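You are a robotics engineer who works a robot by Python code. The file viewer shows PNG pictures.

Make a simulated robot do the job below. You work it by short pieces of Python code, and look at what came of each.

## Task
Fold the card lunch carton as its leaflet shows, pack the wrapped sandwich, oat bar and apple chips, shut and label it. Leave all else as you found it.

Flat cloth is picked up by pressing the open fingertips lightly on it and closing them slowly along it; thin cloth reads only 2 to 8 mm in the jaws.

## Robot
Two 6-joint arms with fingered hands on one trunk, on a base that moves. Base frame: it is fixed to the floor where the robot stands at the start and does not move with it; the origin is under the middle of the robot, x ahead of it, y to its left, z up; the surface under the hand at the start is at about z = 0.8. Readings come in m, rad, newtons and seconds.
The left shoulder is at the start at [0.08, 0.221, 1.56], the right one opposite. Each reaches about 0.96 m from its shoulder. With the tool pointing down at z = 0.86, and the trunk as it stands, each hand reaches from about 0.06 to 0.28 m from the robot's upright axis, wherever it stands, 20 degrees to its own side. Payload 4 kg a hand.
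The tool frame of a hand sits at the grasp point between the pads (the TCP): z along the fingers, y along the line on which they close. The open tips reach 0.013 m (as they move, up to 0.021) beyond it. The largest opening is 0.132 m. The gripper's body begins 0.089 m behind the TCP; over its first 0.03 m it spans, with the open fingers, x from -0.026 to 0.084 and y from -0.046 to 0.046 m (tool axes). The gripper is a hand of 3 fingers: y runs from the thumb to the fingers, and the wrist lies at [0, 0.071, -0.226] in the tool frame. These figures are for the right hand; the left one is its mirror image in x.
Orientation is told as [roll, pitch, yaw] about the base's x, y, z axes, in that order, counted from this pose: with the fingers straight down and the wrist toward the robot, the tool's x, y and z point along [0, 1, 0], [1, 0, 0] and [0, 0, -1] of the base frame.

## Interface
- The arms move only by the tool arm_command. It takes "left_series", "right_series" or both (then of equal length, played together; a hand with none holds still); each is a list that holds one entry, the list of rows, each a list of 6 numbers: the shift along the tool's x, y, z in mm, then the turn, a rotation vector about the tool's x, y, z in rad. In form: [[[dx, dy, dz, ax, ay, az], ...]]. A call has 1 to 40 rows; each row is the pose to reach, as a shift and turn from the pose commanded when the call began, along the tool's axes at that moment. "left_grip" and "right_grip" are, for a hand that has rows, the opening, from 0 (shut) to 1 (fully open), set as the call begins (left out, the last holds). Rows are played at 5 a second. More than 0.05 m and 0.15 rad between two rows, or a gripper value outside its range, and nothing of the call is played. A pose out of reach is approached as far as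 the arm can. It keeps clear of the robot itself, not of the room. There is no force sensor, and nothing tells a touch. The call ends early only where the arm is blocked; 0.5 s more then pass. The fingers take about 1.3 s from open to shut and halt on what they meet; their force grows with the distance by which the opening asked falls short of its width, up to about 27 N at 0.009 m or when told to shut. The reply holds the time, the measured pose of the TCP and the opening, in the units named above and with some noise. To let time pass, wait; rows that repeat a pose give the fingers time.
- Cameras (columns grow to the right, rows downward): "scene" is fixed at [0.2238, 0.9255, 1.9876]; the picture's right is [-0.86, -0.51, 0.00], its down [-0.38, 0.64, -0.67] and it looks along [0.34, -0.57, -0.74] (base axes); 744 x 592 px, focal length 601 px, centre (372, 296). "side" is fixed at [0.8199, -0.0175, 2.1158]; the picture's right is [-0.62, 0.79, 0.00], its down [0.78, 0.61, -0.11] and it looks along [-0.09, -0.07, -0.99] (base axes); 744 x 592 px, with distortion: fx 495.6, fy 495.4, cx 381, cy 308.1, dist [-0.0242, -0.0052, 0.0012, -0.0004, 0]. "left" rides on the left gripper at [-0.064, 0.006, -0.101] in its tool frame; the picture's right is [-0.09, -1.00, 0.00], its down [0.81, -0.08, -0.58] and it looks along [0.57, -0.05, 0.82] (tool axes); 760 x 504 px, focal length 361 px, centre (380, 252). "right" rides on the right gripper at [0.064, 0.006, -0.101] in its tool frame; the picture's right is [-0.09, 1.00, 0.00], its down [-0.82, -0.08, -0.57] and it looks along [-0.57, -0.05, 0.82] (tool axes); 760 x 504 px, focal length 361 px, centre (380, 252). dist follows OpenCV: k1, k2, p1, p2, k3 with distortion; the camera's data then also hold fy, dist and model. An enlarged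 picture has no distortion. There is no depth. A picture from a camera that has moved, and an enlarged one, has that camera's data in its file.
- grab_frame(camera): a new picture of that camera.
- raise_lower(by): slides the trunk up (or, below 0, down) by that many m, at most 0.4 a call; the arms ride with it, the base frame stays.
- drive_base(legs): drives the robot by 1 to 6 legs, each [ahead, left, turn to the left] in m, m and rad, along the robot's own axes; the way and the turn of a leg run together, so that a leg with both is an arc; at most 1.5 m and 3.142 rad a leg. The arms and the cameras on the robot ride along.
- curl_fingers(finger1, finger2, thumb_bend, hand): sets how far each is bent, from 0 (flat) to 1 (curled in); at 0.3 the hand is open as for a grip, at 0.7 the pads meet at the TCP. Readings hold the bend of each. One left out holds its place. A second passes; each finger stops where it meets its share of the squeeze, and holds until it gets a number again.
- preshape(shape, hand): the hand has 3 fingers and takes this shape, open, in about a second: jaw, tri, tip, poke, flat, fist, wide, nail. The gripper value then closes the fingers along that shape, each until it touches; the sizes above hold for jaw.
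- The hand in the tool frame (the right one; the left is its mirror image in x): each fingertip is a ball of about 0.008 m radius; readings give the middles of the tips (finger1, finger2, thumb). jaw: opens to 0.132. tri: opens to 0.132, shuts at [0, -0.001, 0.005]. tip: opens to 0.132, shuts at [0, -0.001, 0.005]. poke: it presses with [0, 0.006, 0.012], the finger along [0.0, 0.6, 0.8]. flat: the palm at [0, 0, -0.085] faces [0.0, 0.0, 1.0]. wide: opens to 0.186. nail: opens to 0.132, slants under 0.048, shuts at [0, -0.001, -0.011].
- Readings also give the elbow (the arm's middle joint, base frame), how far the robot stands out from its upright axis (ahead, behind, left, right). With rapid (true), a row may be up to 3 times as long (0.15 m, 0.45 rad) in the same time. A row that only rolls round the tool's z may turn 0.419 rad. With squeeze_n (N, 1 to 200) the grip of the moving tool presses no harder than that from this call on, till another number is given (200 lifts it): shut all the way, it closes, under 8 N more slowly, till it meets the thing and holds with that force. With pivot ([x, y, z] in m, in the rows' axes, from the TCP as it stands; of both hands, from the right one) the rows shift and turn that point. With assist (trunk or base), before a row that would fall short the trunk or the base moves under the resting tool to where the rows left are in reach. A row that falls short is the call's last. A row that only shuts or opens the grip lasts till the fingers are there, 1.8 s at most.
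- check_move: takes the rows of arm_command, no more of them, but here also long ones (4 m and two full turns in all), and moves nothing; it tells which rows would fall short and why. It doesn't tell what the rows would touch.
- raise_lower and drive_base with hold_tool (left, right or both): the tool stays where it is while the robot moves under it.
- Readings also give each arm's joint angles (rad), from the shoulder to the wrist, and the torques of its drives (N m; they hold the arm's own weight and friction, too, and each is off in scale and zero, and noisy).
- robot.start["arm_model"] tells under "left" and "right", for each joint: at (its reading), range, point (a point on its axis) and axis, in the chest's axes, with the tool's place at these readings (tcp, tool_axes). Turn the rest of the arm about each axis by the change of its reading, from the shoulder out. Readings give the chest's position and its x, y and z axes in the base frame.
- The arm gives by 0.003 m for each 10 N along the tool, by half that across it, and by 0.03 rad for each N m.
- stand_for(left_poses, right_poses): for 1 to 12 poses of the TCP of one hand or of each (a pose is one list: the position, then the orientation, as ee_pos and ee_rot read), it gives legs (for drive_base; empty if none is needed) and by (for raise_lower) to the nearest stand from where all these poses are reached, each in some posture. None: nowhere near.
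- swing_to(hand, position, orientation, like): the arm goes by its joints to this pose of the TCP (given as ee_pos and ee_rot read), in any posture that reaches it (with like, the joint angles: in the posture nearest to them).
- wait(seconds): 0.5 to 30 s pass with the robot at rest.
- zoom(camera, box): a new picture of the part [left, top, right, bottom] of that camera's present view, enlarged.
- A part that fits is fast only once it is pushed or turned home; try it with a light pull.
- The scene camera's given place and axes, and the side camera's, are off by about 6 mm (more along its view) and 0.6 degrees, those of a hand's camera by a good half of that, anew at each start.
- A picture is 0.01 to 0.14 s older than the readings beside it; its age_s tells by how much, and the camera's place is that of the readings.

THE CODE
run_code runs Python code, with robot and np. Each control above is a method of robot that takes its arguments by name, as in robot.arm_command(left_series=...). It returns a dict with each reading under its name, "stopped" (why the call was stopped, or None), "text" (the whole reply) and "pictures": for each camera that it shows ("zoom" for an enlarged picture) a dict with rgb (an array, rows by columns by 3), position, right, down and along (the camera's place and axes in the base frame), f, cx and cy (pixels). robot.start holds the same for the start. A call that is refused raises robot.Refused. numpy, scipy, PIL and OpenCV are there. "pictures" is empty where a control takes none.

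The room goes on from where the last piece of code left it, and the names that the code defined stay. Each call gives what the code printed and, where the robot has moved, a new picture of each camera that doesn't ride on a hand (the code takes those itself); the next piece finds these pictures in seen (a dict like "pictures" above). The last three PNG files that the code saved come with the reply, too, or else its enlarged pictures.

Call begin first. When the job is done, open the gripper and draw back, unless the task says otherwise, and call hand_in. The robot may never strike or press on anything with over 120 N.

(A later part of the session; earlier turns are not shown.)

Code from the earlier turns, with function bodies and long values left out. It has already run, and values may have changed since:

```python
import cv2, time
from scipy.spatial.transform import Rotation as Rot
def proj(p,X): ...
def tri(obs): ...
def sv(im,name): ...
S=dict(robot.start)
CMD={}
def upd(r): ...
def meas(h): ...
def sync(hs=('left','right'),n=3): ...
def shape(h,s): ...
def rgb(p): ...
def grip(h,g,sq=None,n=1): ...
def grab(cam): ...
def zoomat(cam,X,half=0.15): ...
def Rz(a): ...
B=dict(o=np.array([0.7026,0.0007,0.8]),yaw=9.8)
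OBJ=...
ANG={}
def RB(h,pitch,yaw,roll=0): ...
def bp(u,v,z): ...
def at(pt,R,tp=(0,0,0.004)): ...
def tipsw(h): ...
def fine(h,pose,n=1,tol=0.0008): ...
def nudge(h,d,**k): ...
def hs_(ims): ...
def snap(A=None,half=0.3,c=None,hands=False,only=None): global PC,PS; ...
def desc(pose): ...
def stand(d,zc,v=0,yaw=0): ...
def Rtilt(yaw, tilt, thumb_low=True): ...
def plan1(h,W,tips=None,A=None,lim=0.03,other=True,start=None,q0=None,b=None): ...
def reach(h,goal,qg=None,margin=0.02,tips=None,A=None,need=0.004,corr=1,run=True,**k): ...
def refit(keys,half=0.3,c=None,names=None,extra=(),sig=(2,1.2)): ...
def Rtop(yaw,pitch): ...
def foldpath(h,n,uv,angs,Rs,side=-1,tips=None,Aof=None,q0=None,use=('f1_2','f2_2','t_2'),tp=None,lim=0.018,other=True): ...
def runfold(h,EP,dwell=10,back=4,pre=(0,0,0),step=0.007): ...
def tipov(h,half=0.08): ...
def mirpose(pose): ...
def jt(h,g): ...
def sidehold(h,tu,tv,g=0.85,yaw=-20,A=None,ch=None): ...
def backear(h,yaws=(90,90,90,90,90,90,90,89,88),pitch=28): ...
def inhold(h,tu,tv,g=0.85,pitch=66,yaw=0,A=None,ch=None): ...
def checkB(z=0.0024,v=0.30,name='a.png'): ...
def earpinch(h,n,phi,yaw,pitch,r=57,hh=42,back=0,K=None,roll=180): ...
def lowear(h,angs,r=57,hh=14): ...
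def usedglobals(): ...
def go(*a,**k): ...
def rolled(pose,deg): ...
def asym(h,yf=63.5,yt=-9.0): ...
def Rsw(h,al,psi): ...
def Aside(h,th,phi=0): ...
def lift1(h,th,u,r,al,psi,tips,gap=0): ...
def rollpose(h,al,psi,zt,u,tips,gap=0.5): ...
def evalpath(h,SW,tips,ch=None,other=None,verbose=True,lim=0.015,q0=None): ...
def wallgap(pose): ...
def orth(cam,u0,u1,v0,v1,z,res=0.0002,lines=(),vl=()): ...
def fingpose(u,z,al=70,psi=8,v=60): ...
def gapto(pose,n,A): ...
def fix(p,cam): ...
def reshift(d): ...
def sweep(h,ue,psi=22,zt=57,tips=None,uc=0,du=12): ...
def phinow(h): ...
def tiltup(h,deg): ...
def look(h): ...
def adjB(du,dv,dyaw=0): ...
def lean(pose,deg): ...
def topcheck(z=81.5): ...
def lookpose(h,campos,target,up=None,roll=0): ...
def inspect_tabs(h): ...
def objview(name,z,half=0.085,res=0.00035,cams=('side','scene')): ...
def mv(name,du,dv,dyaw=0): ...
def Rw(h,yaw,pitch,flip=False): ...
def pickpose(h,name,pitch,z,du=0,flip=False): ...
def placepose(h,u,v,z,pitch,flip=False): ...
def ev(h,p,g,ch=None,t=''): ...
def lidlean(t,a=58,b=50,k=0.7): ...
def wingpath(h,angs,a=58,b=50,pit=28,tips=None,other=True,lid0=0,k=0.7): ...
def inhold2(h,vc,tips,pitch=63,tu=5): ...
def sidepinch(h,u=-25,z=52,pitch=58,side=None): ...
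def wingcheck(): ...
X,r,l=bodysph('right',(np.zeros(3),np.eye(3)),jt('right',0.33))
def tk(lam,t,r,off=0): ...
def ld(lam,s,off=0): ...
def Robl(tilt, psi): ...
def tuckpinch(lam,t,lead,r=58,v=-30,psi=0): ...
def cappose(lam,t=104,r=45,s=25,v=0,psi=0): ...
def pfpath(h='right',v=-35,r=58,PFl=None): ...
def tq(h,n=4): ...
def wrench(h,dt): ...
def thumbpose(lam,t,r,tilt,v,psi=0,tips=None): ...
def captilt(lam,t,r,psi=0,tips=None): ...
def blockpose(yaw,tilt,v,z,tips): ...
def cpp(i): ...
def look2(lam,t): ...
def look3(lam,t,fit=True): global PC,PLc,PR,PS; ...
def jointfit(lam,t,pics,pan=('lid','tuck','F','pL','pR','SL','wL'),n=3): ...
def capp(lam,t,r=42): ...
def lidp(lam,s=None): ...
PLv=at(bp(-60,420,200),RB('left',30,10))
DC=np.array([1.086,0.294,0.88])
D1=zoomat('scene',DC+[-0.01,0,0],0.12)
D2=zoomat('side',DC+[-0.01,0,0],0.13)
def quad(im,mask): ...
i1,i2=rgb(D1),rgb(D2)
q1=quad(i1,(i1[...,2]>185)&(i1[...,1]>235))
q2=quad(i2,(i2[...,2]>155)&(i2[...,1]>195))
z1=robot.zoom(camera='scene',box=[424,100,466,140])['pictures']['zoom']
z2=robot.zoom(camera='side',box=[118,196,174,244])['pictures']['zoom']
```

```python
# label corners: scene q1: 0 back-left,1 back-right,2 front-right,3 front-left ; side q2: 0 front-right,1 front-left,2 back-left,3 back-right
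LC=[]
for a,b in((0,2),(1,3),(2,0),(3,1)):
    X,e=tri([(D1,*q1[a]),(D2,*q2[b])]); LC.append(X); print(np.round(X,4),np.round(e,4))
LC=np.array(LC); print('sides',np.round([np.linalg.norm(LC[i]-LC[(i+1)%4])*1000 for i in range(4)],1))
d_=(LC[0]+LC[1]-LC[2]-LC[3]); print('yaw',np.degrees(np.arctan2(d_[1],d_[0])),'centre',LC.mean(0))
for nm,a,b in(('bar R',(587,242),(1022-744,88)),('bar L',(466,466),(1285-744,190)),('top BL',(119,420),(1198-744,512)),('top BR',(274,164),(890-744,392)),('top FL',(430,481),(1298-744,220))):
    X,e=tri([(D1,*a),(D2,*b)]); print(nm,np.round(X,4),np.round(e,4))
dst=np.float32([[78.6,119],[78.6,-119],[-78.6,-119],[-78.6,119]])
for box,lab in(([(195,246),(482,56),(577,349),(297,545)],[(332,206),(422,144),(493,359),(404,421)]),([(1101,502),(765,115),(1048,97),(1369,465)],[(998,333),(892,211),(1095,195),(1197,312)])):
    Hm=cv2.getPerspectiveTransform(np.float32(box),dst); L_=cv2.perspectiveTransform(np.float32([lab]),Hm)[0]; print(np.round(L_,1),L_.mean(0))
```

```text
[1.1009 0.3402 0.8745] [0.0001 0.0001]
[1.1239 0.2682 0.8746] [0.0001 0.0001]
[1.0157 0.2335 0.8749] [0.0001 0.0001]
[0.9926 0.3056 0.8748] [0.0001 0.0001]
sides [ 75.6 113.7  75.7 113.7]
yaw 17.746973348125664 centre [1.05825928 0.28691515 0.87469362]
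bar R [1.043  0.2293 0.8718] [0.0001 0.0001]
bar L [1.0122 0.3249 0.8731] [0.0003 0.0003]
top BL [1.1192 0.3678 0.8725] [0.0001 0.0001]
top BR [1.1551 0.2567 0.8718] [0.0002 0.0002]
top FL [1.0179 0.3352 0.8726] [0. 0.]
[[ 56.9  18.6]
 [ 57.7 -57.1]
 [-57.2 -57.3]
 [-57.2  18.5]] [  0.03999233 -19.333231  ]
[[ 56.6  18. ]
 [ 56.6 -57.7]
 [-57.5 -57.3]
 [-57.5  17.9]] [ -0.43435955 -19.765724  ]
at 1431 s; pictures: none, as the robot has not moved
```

```python
LYAW=17.75; LFR=(LC[2]+LC[3])/2; LDIR=np.array([np.cos(np.radians(LYAW)),np.sin(np.radians(LYAW)),0])
OBJ['disp']=(1.0858,0.2952,17.75,0.056,0.059,0.873)
def labpinch(pit=15,depth=11,dz=0,back=0):
    return at(LFR+LDIR*(depth-back)/1000+[0,0,dz/1000],Rtilt(LYAW-B['yaw'],90-pit),(0,0,0.0045))
def labplace(pit,h,u=-46,v=-19.5): return at(bp(u,v,81+h),Rtilt(0,90-pit),(0,0,0.0045))
for d,zc,v in((0.48,1.45,-0.03),(0.48,1.35,-0.03),(0.42,1.40,-0.03),(0.55,1.40,-0.12),(0.55,1.50,-0.15)):
    ch=stand(d,zc,v); print('stand',d,zc,v)
    for pit in(10,20):
        ev('left',labpinch(pit),0.2,ch,'  pick %d'%pit)
    ev('left',labpinch(20,dz=40,back=100),0.2,ch,'  pulled')
    for pit,h_ in((35,60),(35,22),(20,35)):
        ev('left',labplace(pit,h_),0.0,ch,'  place %d %d'%(pit,h_))
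```

```text
stand 0.48 1.45 -0.03
  pick 10 e0 m0.52 [ 0.   0.6  0.6 -0.5 -0.5  0.7] disp:14(t_2) table:25(t_0)
  pick 20 e0 m0.61 [ 0.   0.6  0.6 -0.3 -0.8  0.5] disp:17(f1_2)
  pulled e0 m0.89 [-0.   0.2  1.4 -0.2 -1.1  0.5] 
  place 35 60 e0 m0.35 [-0.8 -0.2  2.1 -0.2 -1.7  0.8] 
  place 35 22 e0 m0.47 [-0.8 -0.2  2.  -0.2 -1.5  0.8] F:11(t_1) lid:12(t_2) tuck:12(t_2)
  place 20 35 e0 m0.64 [-0.9 -0.3  1.9 -0.4 -1.3  0.9] F:14(t_1) lid:17(t_1) tuck:17(t_1)
stand 0.48 1.35 -0.03
  pick 10 e0 m1.08 [ 0.   0.4  1.1 -0.3 -0.9  0.5] disp:14(t_2) table:25(t_0)
  pick 20 e0 m0.87 [ 0.   0.5  1.1 -0.2 -1.1  0.4] disp:17(f1_2)
  pulled e0 m0.61 [-0.   0.2  1.6 -0.2 -1.4  0.4] 
  place 35 60 e0 m0.05 [-0.8 -0.1  2.3 -0.2 -2.   0.7] 
  place 35 22 e0 m0.17 [-0.8 -0.2  2.2 -0.2 -1.8  0.7] F:11(t_1) lid:12(t_2) tuck:12(t_2)
  place 20 35 e0 m0.37 [-0.9 -0.3  2.2 -0.4 -1.6  0.8] F:14(t_1) lid:17(t_1) tuck:17(t_1)
stand 0.42 1.4 -0.03
  pick 10 e0 m1.15 [ 0.   0.3  1.2 -0.3 -0.9  0.5] disp:14(t_2) table:25(t_0)
  pick 20 e0 m0.92 [ 0.   0.3  1.3 -0.2 -1.1  0.4] disp:17(f1_2)
  pulled e0 m0.71 [-0.   0.1  1.7 -0.2 -1.3  0.5] 
  place 35 60 e0 m0.19 [-0.9 -0.3  2.3 -0.2 -1.8  0.9] 
  place 35 22 e0 m0.31 [-0.9 -0.3  2.2 -0.2 -1.7  0.9] F:11(t_1) lid:12(t_2) tuck:12(t_2)
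  place 20 35 e0 m0.43 [-1.1 -0.4  2.1 -0.5 -1.5  1.1] F:14(t_1) lid:17(t_1) tuck:17(t_1)
stand 0.55 1.4 -0.12
  pick 10 e27 m0.40 [ 0.2  0.8  0.4 -0.2 -0.5  0.4] disp:14(t_2) table:25(t_0)
  pick 20 e24 m0.40 [ 0.2  0.8  0.4 -0.1 -0.8  0.3] disp:17(f1_2)
  pulled e0 m0.88 [ 0.1  0.4  1.2 -0.2 -1.1  0.3] 
  place 35 60 e0 m0.25 [-0.4 -0.2  2.2 -0.1 -1.8  0.4] 
  place 35 22 e0 m0.37 [-0.4 -0.2  2.1 -0.1 -1.6  0.4] F:11(t_1) lid:12(t_2) tuck:12(t_2)
  place 20 35 e0 m0.49 [-0.5 -0.3  2.1 -0.2 -1.3  0.5] F:14(t_1) lid:17(t_1) tuck:17(t_1)
stand 0.55 1.5 -0.15
  pick 10 e91 m0.47 [ 0.2  0.6  0.5 -0.1 -0.5  0.2] disp:14(t_2) table:25(t_0)
  pick 20 e82 m0.55 [ 0.2  0.6  0.6 -0.1 -0.7  0.2] disp:17(f1_2)
  pulled e0 m0.65 [ 0.2  0.6  0.7 -0.2 -0.7  0.3] 
  place 35 60 e0 m0.56 [-0.3 -0.2  1.9 -0.1 -1.4  0.3] 
  place 35 22 e0 m0.67 [-0.3 -0.2  1.8 -0.1 -1.3  0.3] F:11(t_1) lid:12(t_2) tuck:12(t_2)
  place 20 35 e0 m0.77 [-0.4 -0.3  1.8 -0.2 -1.   0.4] F:14(t_1) lid:17(t_1) tuck:17(t_1)
at 1431 s; pictures: none, as the robot has not moved
```

```python
shape('right','jaw')
PRp=at(bp(-60,-260,230),Rtilt(25,55))
_=reach('right',PRp)
r=upd(robot.raise_lower(by=1.42-S['chest position'][2],hold_tool='both')); print(r['stopped'],S['chest position']); sync(n=2)
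print(desc(CMD['left']),desc(CMD['right']))
grip('left',0.2,200)
LA=labpinch(15,back=70,dz=10)
_=reach('left',LA)
fine('left',LA)
G1=grab('left'); sv(rgb(G1),'b.png'); sv(tipov('left',0.1),'a.png')
```

```text
right jaw [[0.0118, 0.0741, 0.0051], [-0.0118, 0.0733, 0.0065], [0.0004, -0.0751, 0.0042]] [0.3, 0.3, 0.29] 0.1316
r e0 m0.11 dq0.05 [ 0.3 -0.4  2.1  0.2 -1.5 -0.8] body:-7(elbow)
Traceback (most recent call last):
  File "code224", line 3, in <module>
    _=reach('right',PRp)
RuntimeError: path not clear
at 1432 s; pictures: scene, side
```

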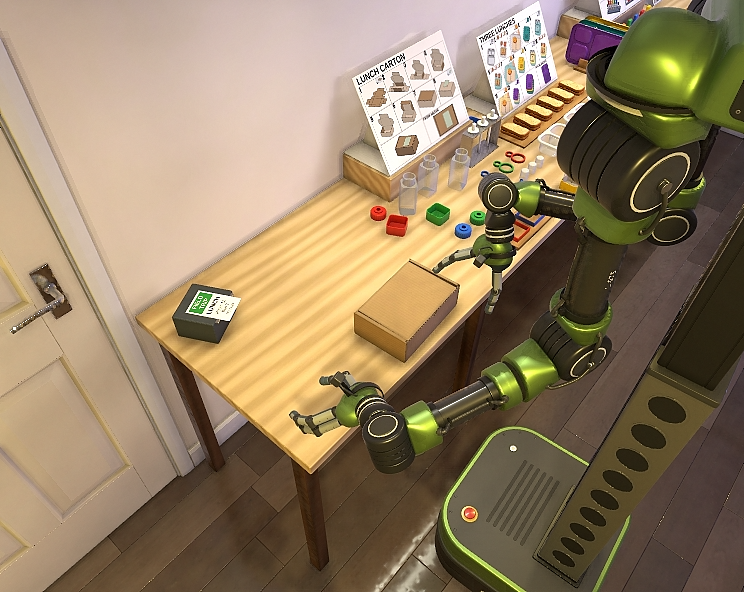

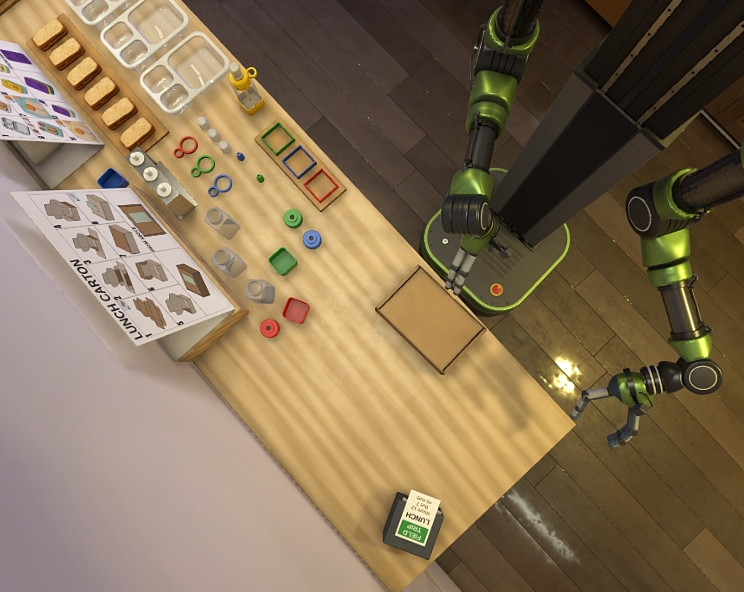

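```python
PRp=at(bp(30,-170,220),Rtilt(40,55)); ev('right',PRp,0.1); ev('right',PRp,0.1,stand(0.48,1.42,-0.03))
grip('right',0.1,200)
_=reach('right',PRp)
r=upd(robot.raise_lower(by=1.43-S['chest position'][2],hold_tool='both')); print(r['stopped'],S['chest position']); sync(n=2)
print(desc(CMD['left']),desc(CMD['right']))
grip('left',0.2,200)
LA=labpinch(15,back=70,dz=10)
_=reach('left',LA)
fine('left',LA)
G1=grab('left'); sv(rgb(G1),'b.png'); sv(tipov('left',0.1),'a.png')
```

```text
e0 m0.49 [ 0.1 -0.2  1.9  0.2 -1.5 -0.7] 
 e0 m0.03 [ 0.  -0.   2.2  0.2 -2.  -0.6] 
right grip 0.1 [[0.0126, 0.0149, 0.0055], [-0.0117, 0.0152, 0.0068], [-0.0002, -0.0154, 0.0038]] [0.66, 0.66, 0.67] 0.012 None
r e0 m0.11 dq0.07 [ 0.1 -0.2  1.9  0.2 -1.5 -0.7] 
right p [ 0.6667 -0.1554  1.0227] rpy [ -0.3 -55.2  34.2] err mm [ 0.3 -0.1  0.4] deg [-0.  -0.3  0.2] w 0.0119 jaw q [ 0.06 -0.16  1.87  0.18 -1.51 -0.75]
None [0.1752, 0.0443, 1.43]
p[-63 422 203] z[ 0.85  0.16 -0.5 ] y[-0.18  0.98  0.  ] p[  28 -172  222] z[ 0.63  0.53 -0.57] y[0.44 0.37 0.82]
left grip 0.2 [[-0.0117, 0.0213, 0.0049], [0.0115, 0.0211, 0.0045], [0.0, -0.0223, 0.0036]] [0.62, 0.62, 0.62] 0.026 None
l e0 m0.25 dq0.04 [-0.   0.3  1.2 -0.3 -0.9  0.6] table:30(t_2)
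left p [0.9427 0.2518 0.8852] rpy [  1.  -75.   16.8] err mm [-1.1  1.5 -0.8] deg [0.3 0.1 0.1] w 0.026 jaw q [-0.03  0.29  1.19 -0.32 -0.94  0.56]
left p [0.9436 0.2505 0.8876] rpy [ -0.6 -75.1  18.7] err mm [-0.2  0.2  1.6] deg [-0.1 -0.1  0.3] w 0.026 jaw q [-0.03  0.29  1.19 -0.31 -0.94  0.56]
at 1452 s; pictures: scene, side, b.png, a.png
```

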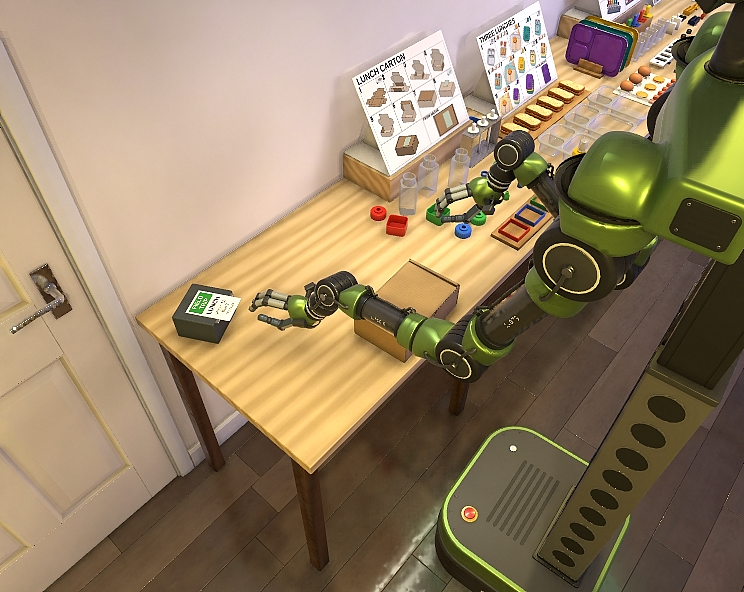

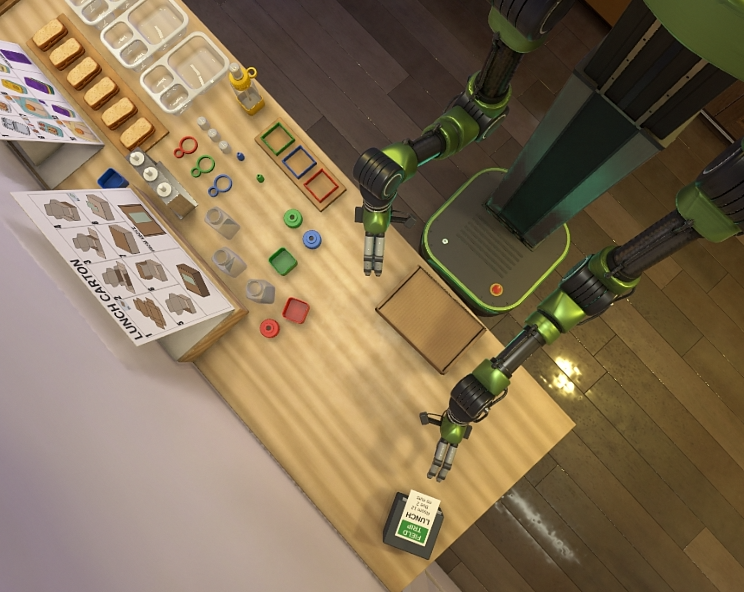

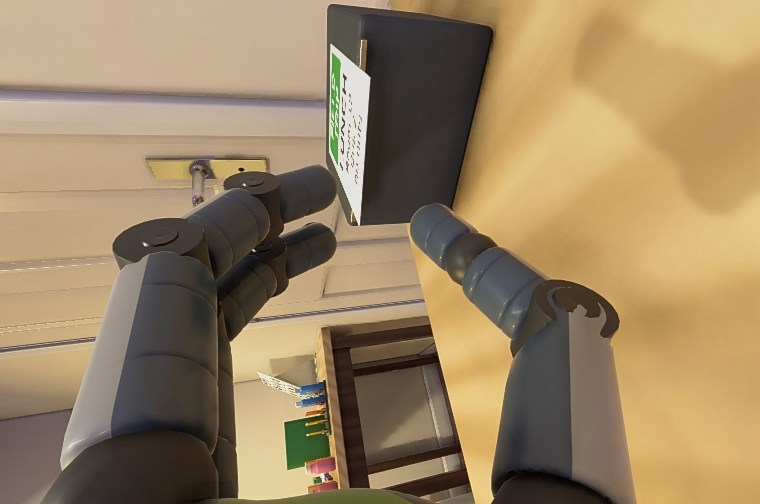

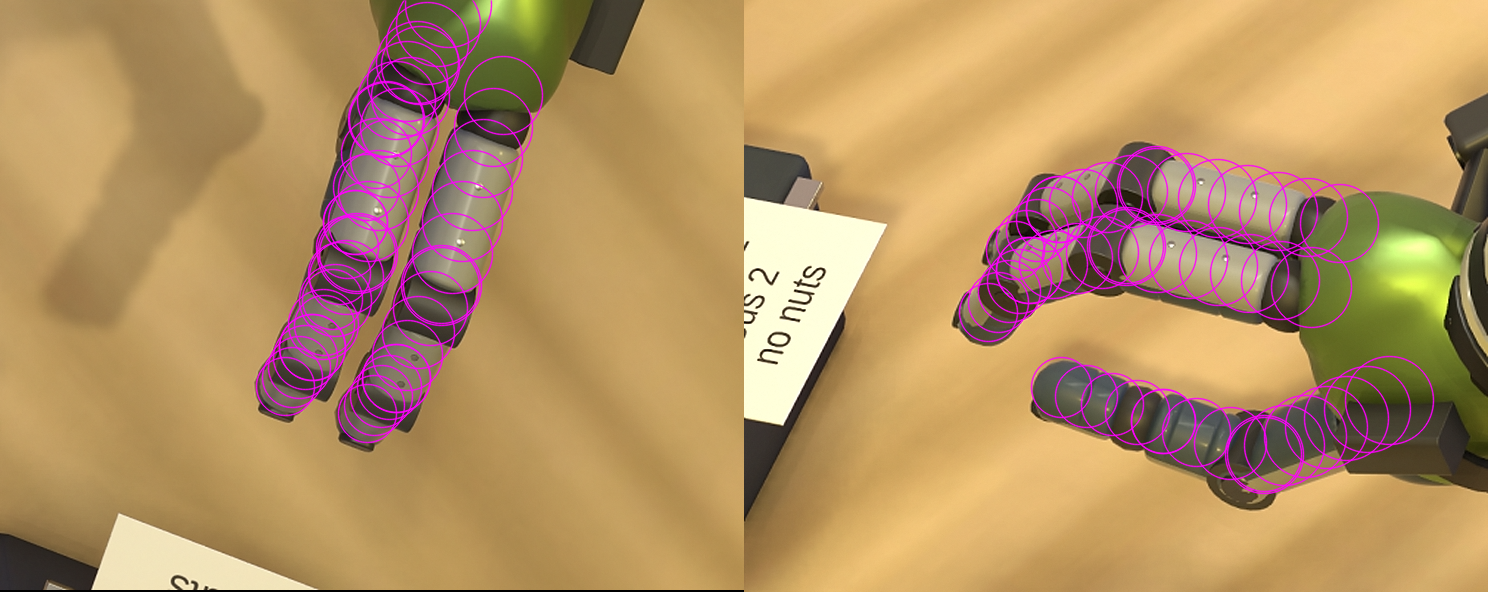

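```python
LP=labpinch(12,depth=13)
W_=[labpinch(12,depth=13,back=25),LP]
e,c,q=plan1('left',W_); assert e<0.002 and c>0.002
go(left=W_[0],step=0.015); fine('left',W_[0]); go(left=LP,step=0.006); fine('left',LP)
T_=tipsw('left'); Rl=Rz(LYAW); print(np.round((T_-LFR)@Rl*1000,1))
G1=grab('left'); im=rgb(G1).copy()
for uv in proj(G1,LC): cv2.circle(im,(int(uv[0]),int(uv[1])),3,(255,0,255),1)
sv(im,'b.png'); sv(hs_([rgb(zoomat('side',LFR,0.07)),rgb(zoomat('scene',LFR,0.07))]),'a.png')
```

```text
l e0 m0.66 dq0.08 [ 0.   0.6  0.7 -0.4 -0.7  0.6] disp:13(t_2) table:27(t_0)
left p [0.9872 0.2633 0.8741] rpy [ -0.3 -77.8  17.9] err mm [-1.3 -1.3 -1.6] deg [-0.1  0.2 -0.2] w 0.026 jaw q [ 0.    0.44  0.91 -0.36 -0.76  0.6 ]
left p [0.9915 0.2661 0.8767] rpy [  0.3 -78.1  17.2] err mm [3.  1.5 1. ] deg [ 0.1 -0.1 -0.2] w 0.026 jaw q [ 0.    0.44  0.91 -0.37 -0.75  0.6 ]
left p [1.0135 0.2744 0.8766] rpy [  0.4 -78.1  17.3] err mm [1.2 2.2 0.9] deg [ 0.1 -0.1 -0.1] w 0.026 jaw q [ 0.03  0.54  0.74 -0.38 -0.68  0.61]
left p [1.0124 0.2718 0.8747] rpy [ -2.  -78.1  20.1] err mm [ 0.1 -0.4 -1. ] deg [-0.4 -0.2  0.3] w 0.026 jaw q [ 0.02  0.54  0.73 -0.39 -0.68  0.63]
[[ 17.8 -11.9  19.8]
 [ 17.2  11.3  19.5]
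 [  7.5  -0.6 -22.7]]
at 1457 s; pictures: scene, side, b.png, a.png
```

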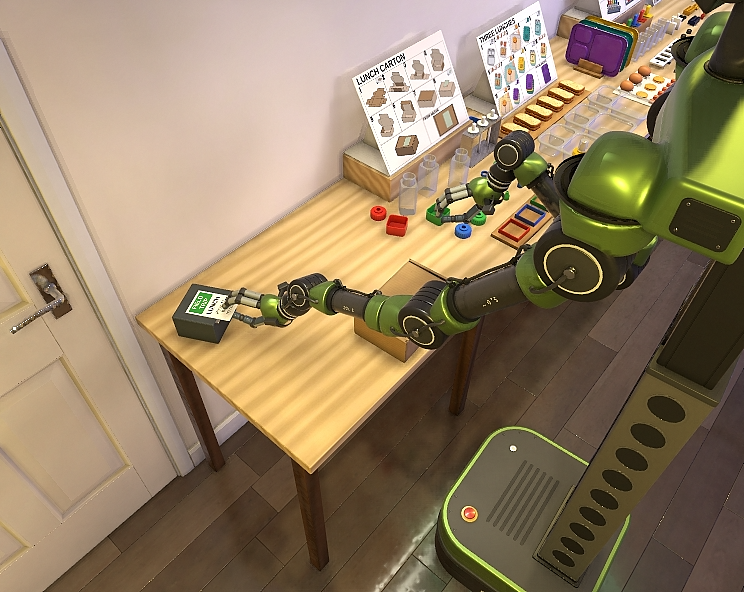

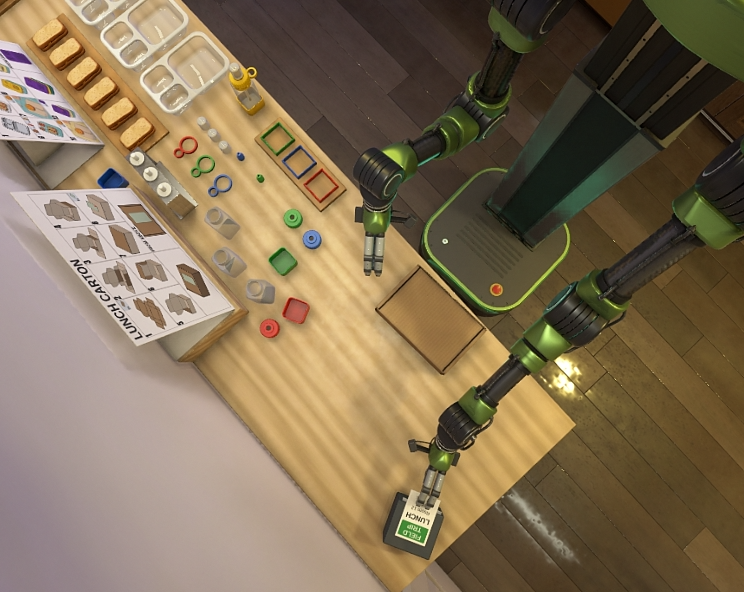

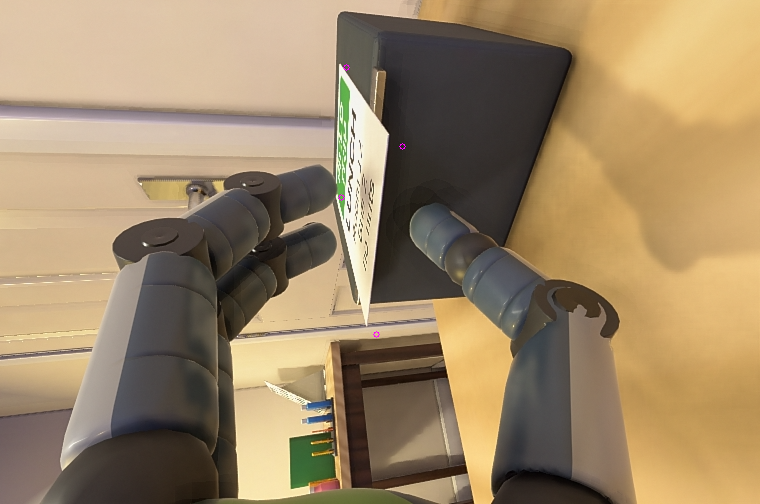

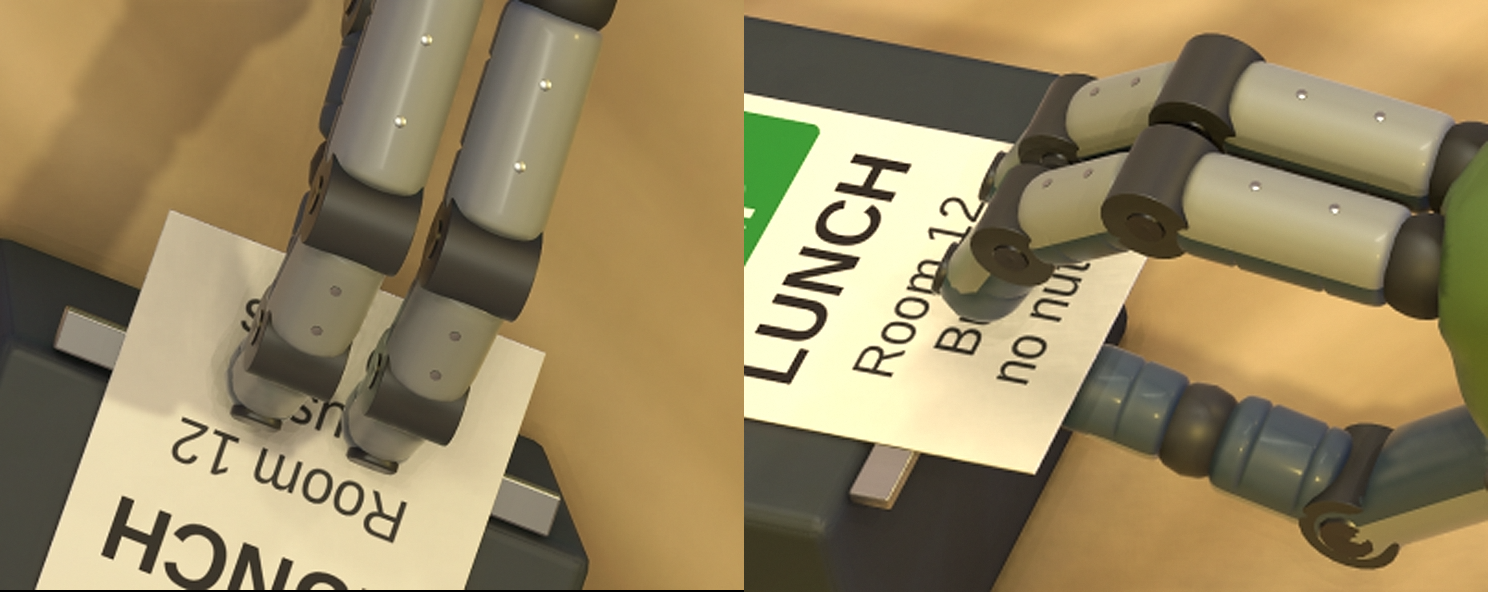

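```python
nudge('left',[0,0,1.5])
grip('left',0,14)
def labview(name='a.png',half=0.1,c=None):
    c=LC.mean(0) if c is None else c
    sv(hs_([rgb(zoomat('side',c,half)),rgb(zoomat('scene',c,half))]),name)
im0=rgb(grab('left')); tq0=tq('left',2)
nudge('left',[0,0,6])
tq1=tq('left',2); print(wrench('left',tq1-tq0))
sv(hs_([im0,rgb(grab('left'))]),'b.png'); labview()
```

```text
left p [1.0137 0.2719 0.8767] rpy [ -1.8 -78.1  19.9] err mm [ 1.4 -0.3 -0.5] deg [-0.3 -0.2  0.4] w 0.026 jaw q [ 0.02  0.54  0.74 -0.38 -0.69  0.63]
left grip 0 [[-0.0121, 0.0059, 0.0049], [0.0117, 0.0055, 0.0038], [-0.0004, -0.0063, 0.0033]] [0.71, 0.71, 0.72] 0.0 None
left p [1.0129 0.2719 0.8833] rpy [ -1.9 -78.2  20.1] err mm [ 0.6 -0.3  0.1] deg [-0.3 -0.3  0.5] w 0.0 jaw q [ 0.02  0.52  0.79 -0.37 -0.71  0.61]
(array([-7. , -2.2,  5.2]), array([-7.9, -1.7,  6.1]), array([-0.33,  0.19, -0.4 ]))
at 1462 s; pictures: scene, side, b.png, a.png
```

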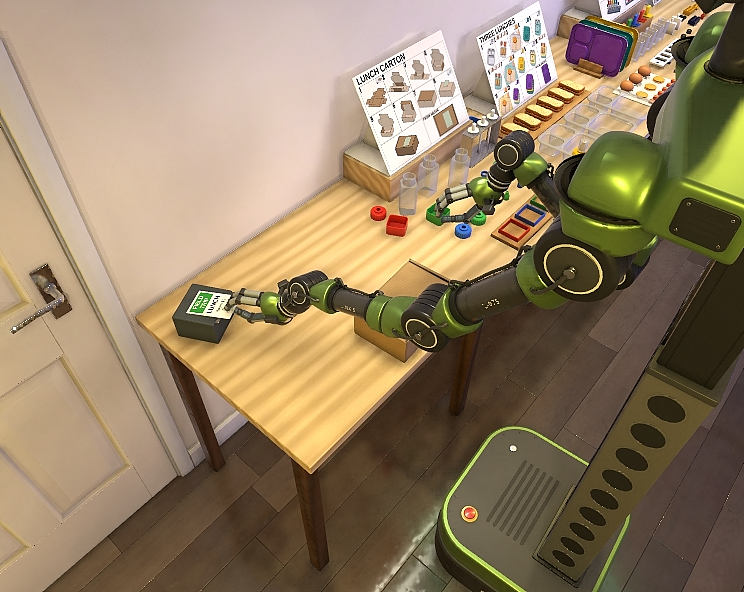

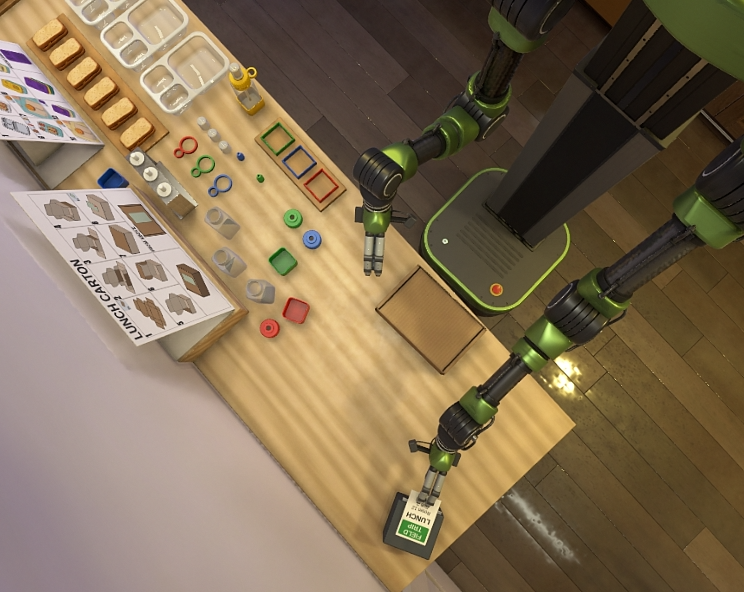

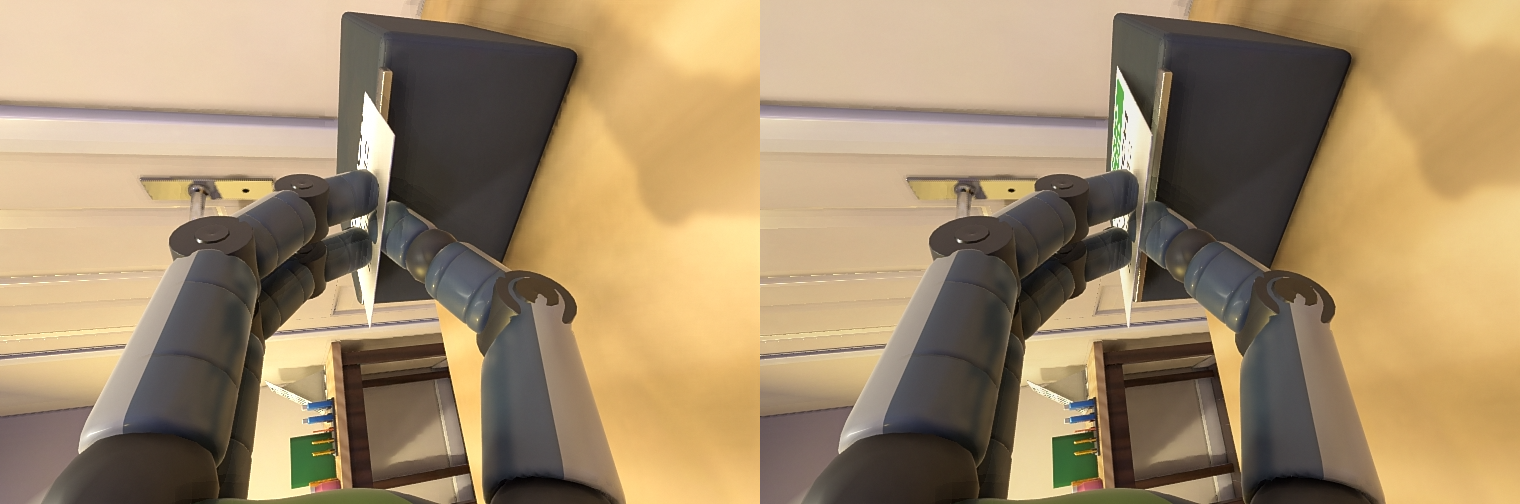

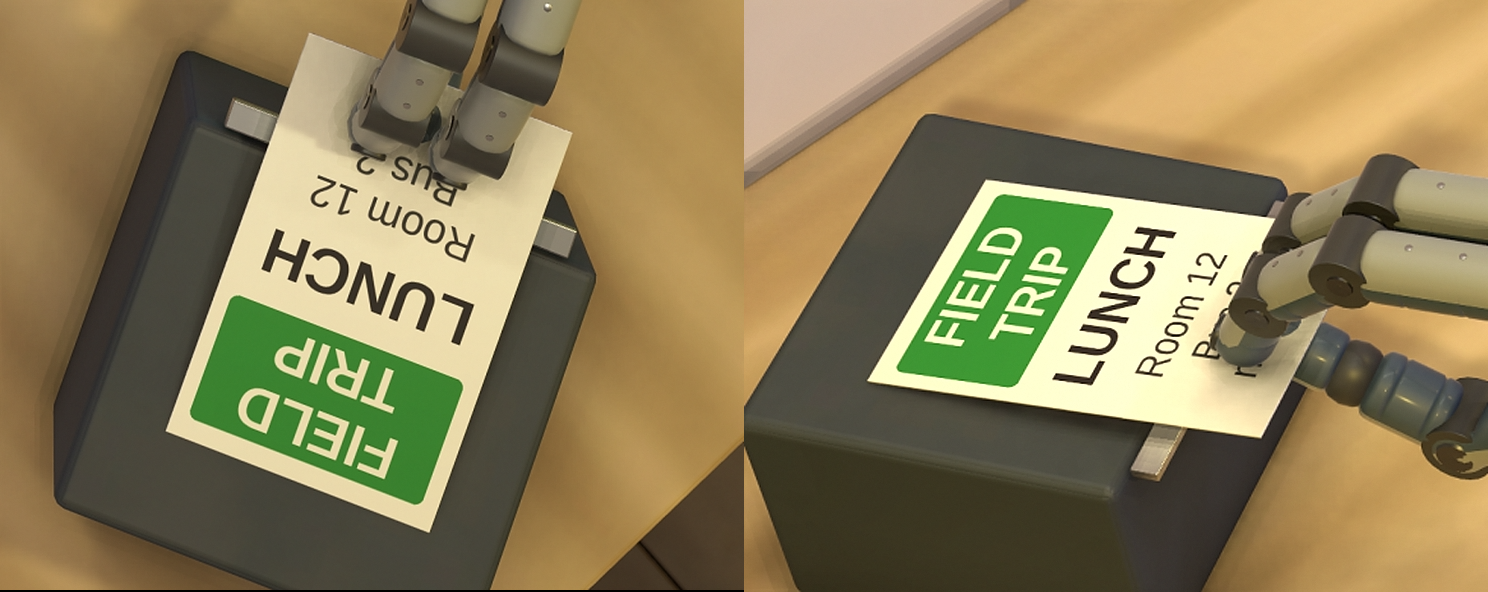

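```python
p_,R_=CMD['left']
go(left=[(p_+[0,0,0.012]-LDIR*0.003,R_),(p_+[0,0,0.03]-LDIR*0.02,R_)],step=0.004)
sv(rgb(grab('left')),'b.png'); labview(half=0.12,c=LC.mean(0)+[-0.015,0,0.015])
```

```text
left p [0.9923 0.2656 0.9141] rpy [ -1.9 -78.1  20. ] err mm [-1.  -0.5  0.9] deg [-0.3 -0.2  0.4] w 0.0 jaw q [ 0.    0.41  1.06 -0.32 -0.87  0.55]
at 1465 s; pictures: scene, side, b.png, a.png
```

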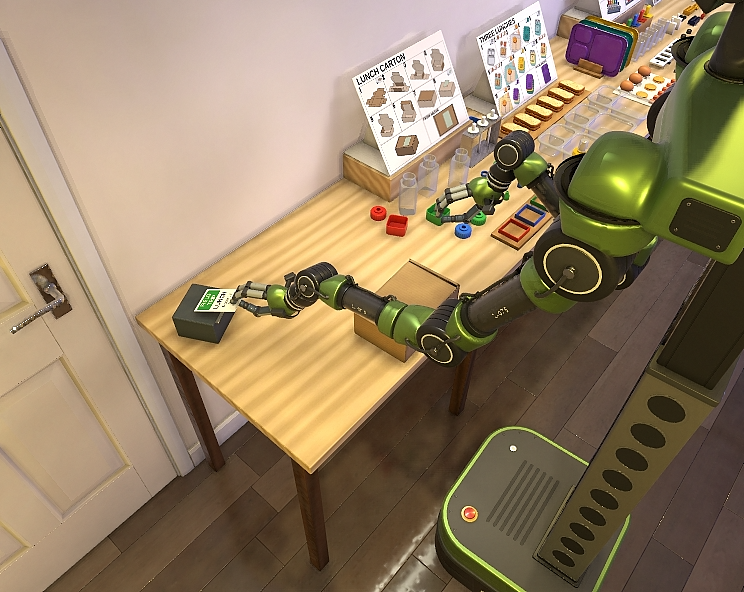

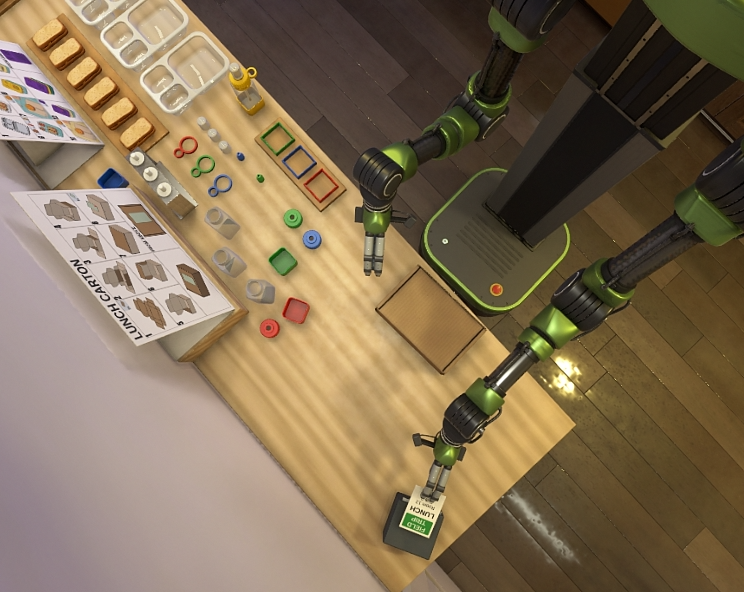

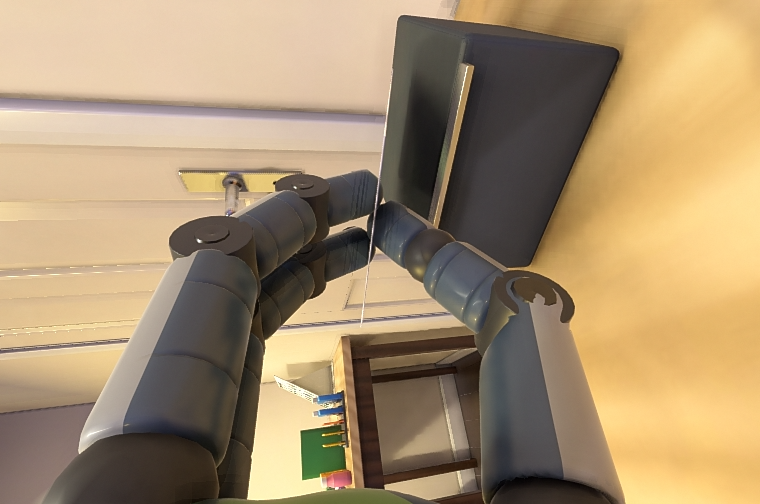

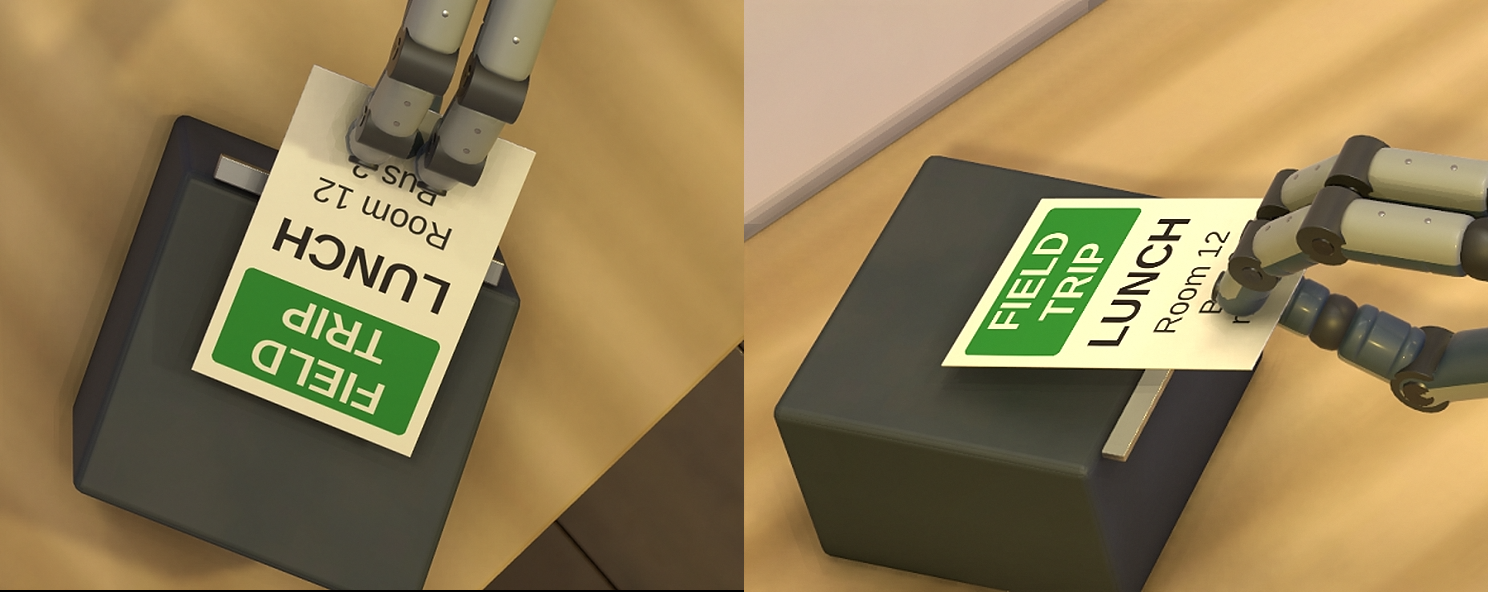

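```python
upd(robot.wait(seconds=0.5)); cL=LC.mean(0)+[-0.015,0,0.015]
D1=zoomat('scene',cL,0.12); D2=zoomat('side',cL,0.12)
obs=[((942-744,366),(412,457)),((1042-744,198),(192,369)),((1253-744,372),(535,151))]
pl,Rl=meas('left')
for a,b in obs:
    X,e=tri([(D1,*a),(D2,*b)]); print(np.round(X,4),np.round(e,4),np.round(Rl.T@(X-pl)*1000,1))
LW,LLn=75.6,113.7
def labcorners(x,pose):
    # x: near-edge centre (tool mm) + rotvec (deg); label long axis = tool z
    Rr=Rot.from_rotvec(np.radians(x[3:])).as_matrix(); c=np.array([[LW/2,0,LLn],[-LW/2,0,LLn],[-LW/2,0,0],[LW/2,0,0]])
    return (c@Rr.T+x[:3])/1000@pose[1].T+pose[0]   # far-left, far-right, near-right, near-left
from scipy.optimize import least_squares
def res_(x):
    C_=labcorners(x,(pl,Rl)); a=proj(D1,C_); b=proj(D2,C_)
    return np.r_[a[0]-(198,366),a[1]-(298,198),a[3]-(509,372),b[0]-(412,457),b[1]-(192,369),b[2]-(315,65),b[3]-(535,151)]
so=least_squares(res_,[0,0,-8,0,0,0]); LX=so.x; print(np.round(LX,1),np.round(so.fun,1))
```

```text
[1.0762 0.3336 0.8876] [0.0003 0.0003] [ 38.9  -4.9 104.2]
[1.099  0.2608 0.8867] [0.0001 0.0001] [-37.3  -6.4 103.5]
[0.9718 0.2997 0.9147] [0.0003 0.0003] [39.  -1.  -8.8]
[ 1.5 -0.9 -9.5  2.5 -0.4  0.9] [-0.5 -0.2 -1.4  0.5 -1.1 -0.7 -1.4 -1.5  0.3  0.6 -0.3 -1.2  1.6 -0.8]
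at 1465 s; pictures: scene, side, 1903_zoom.png, 1904_zoom.png
```

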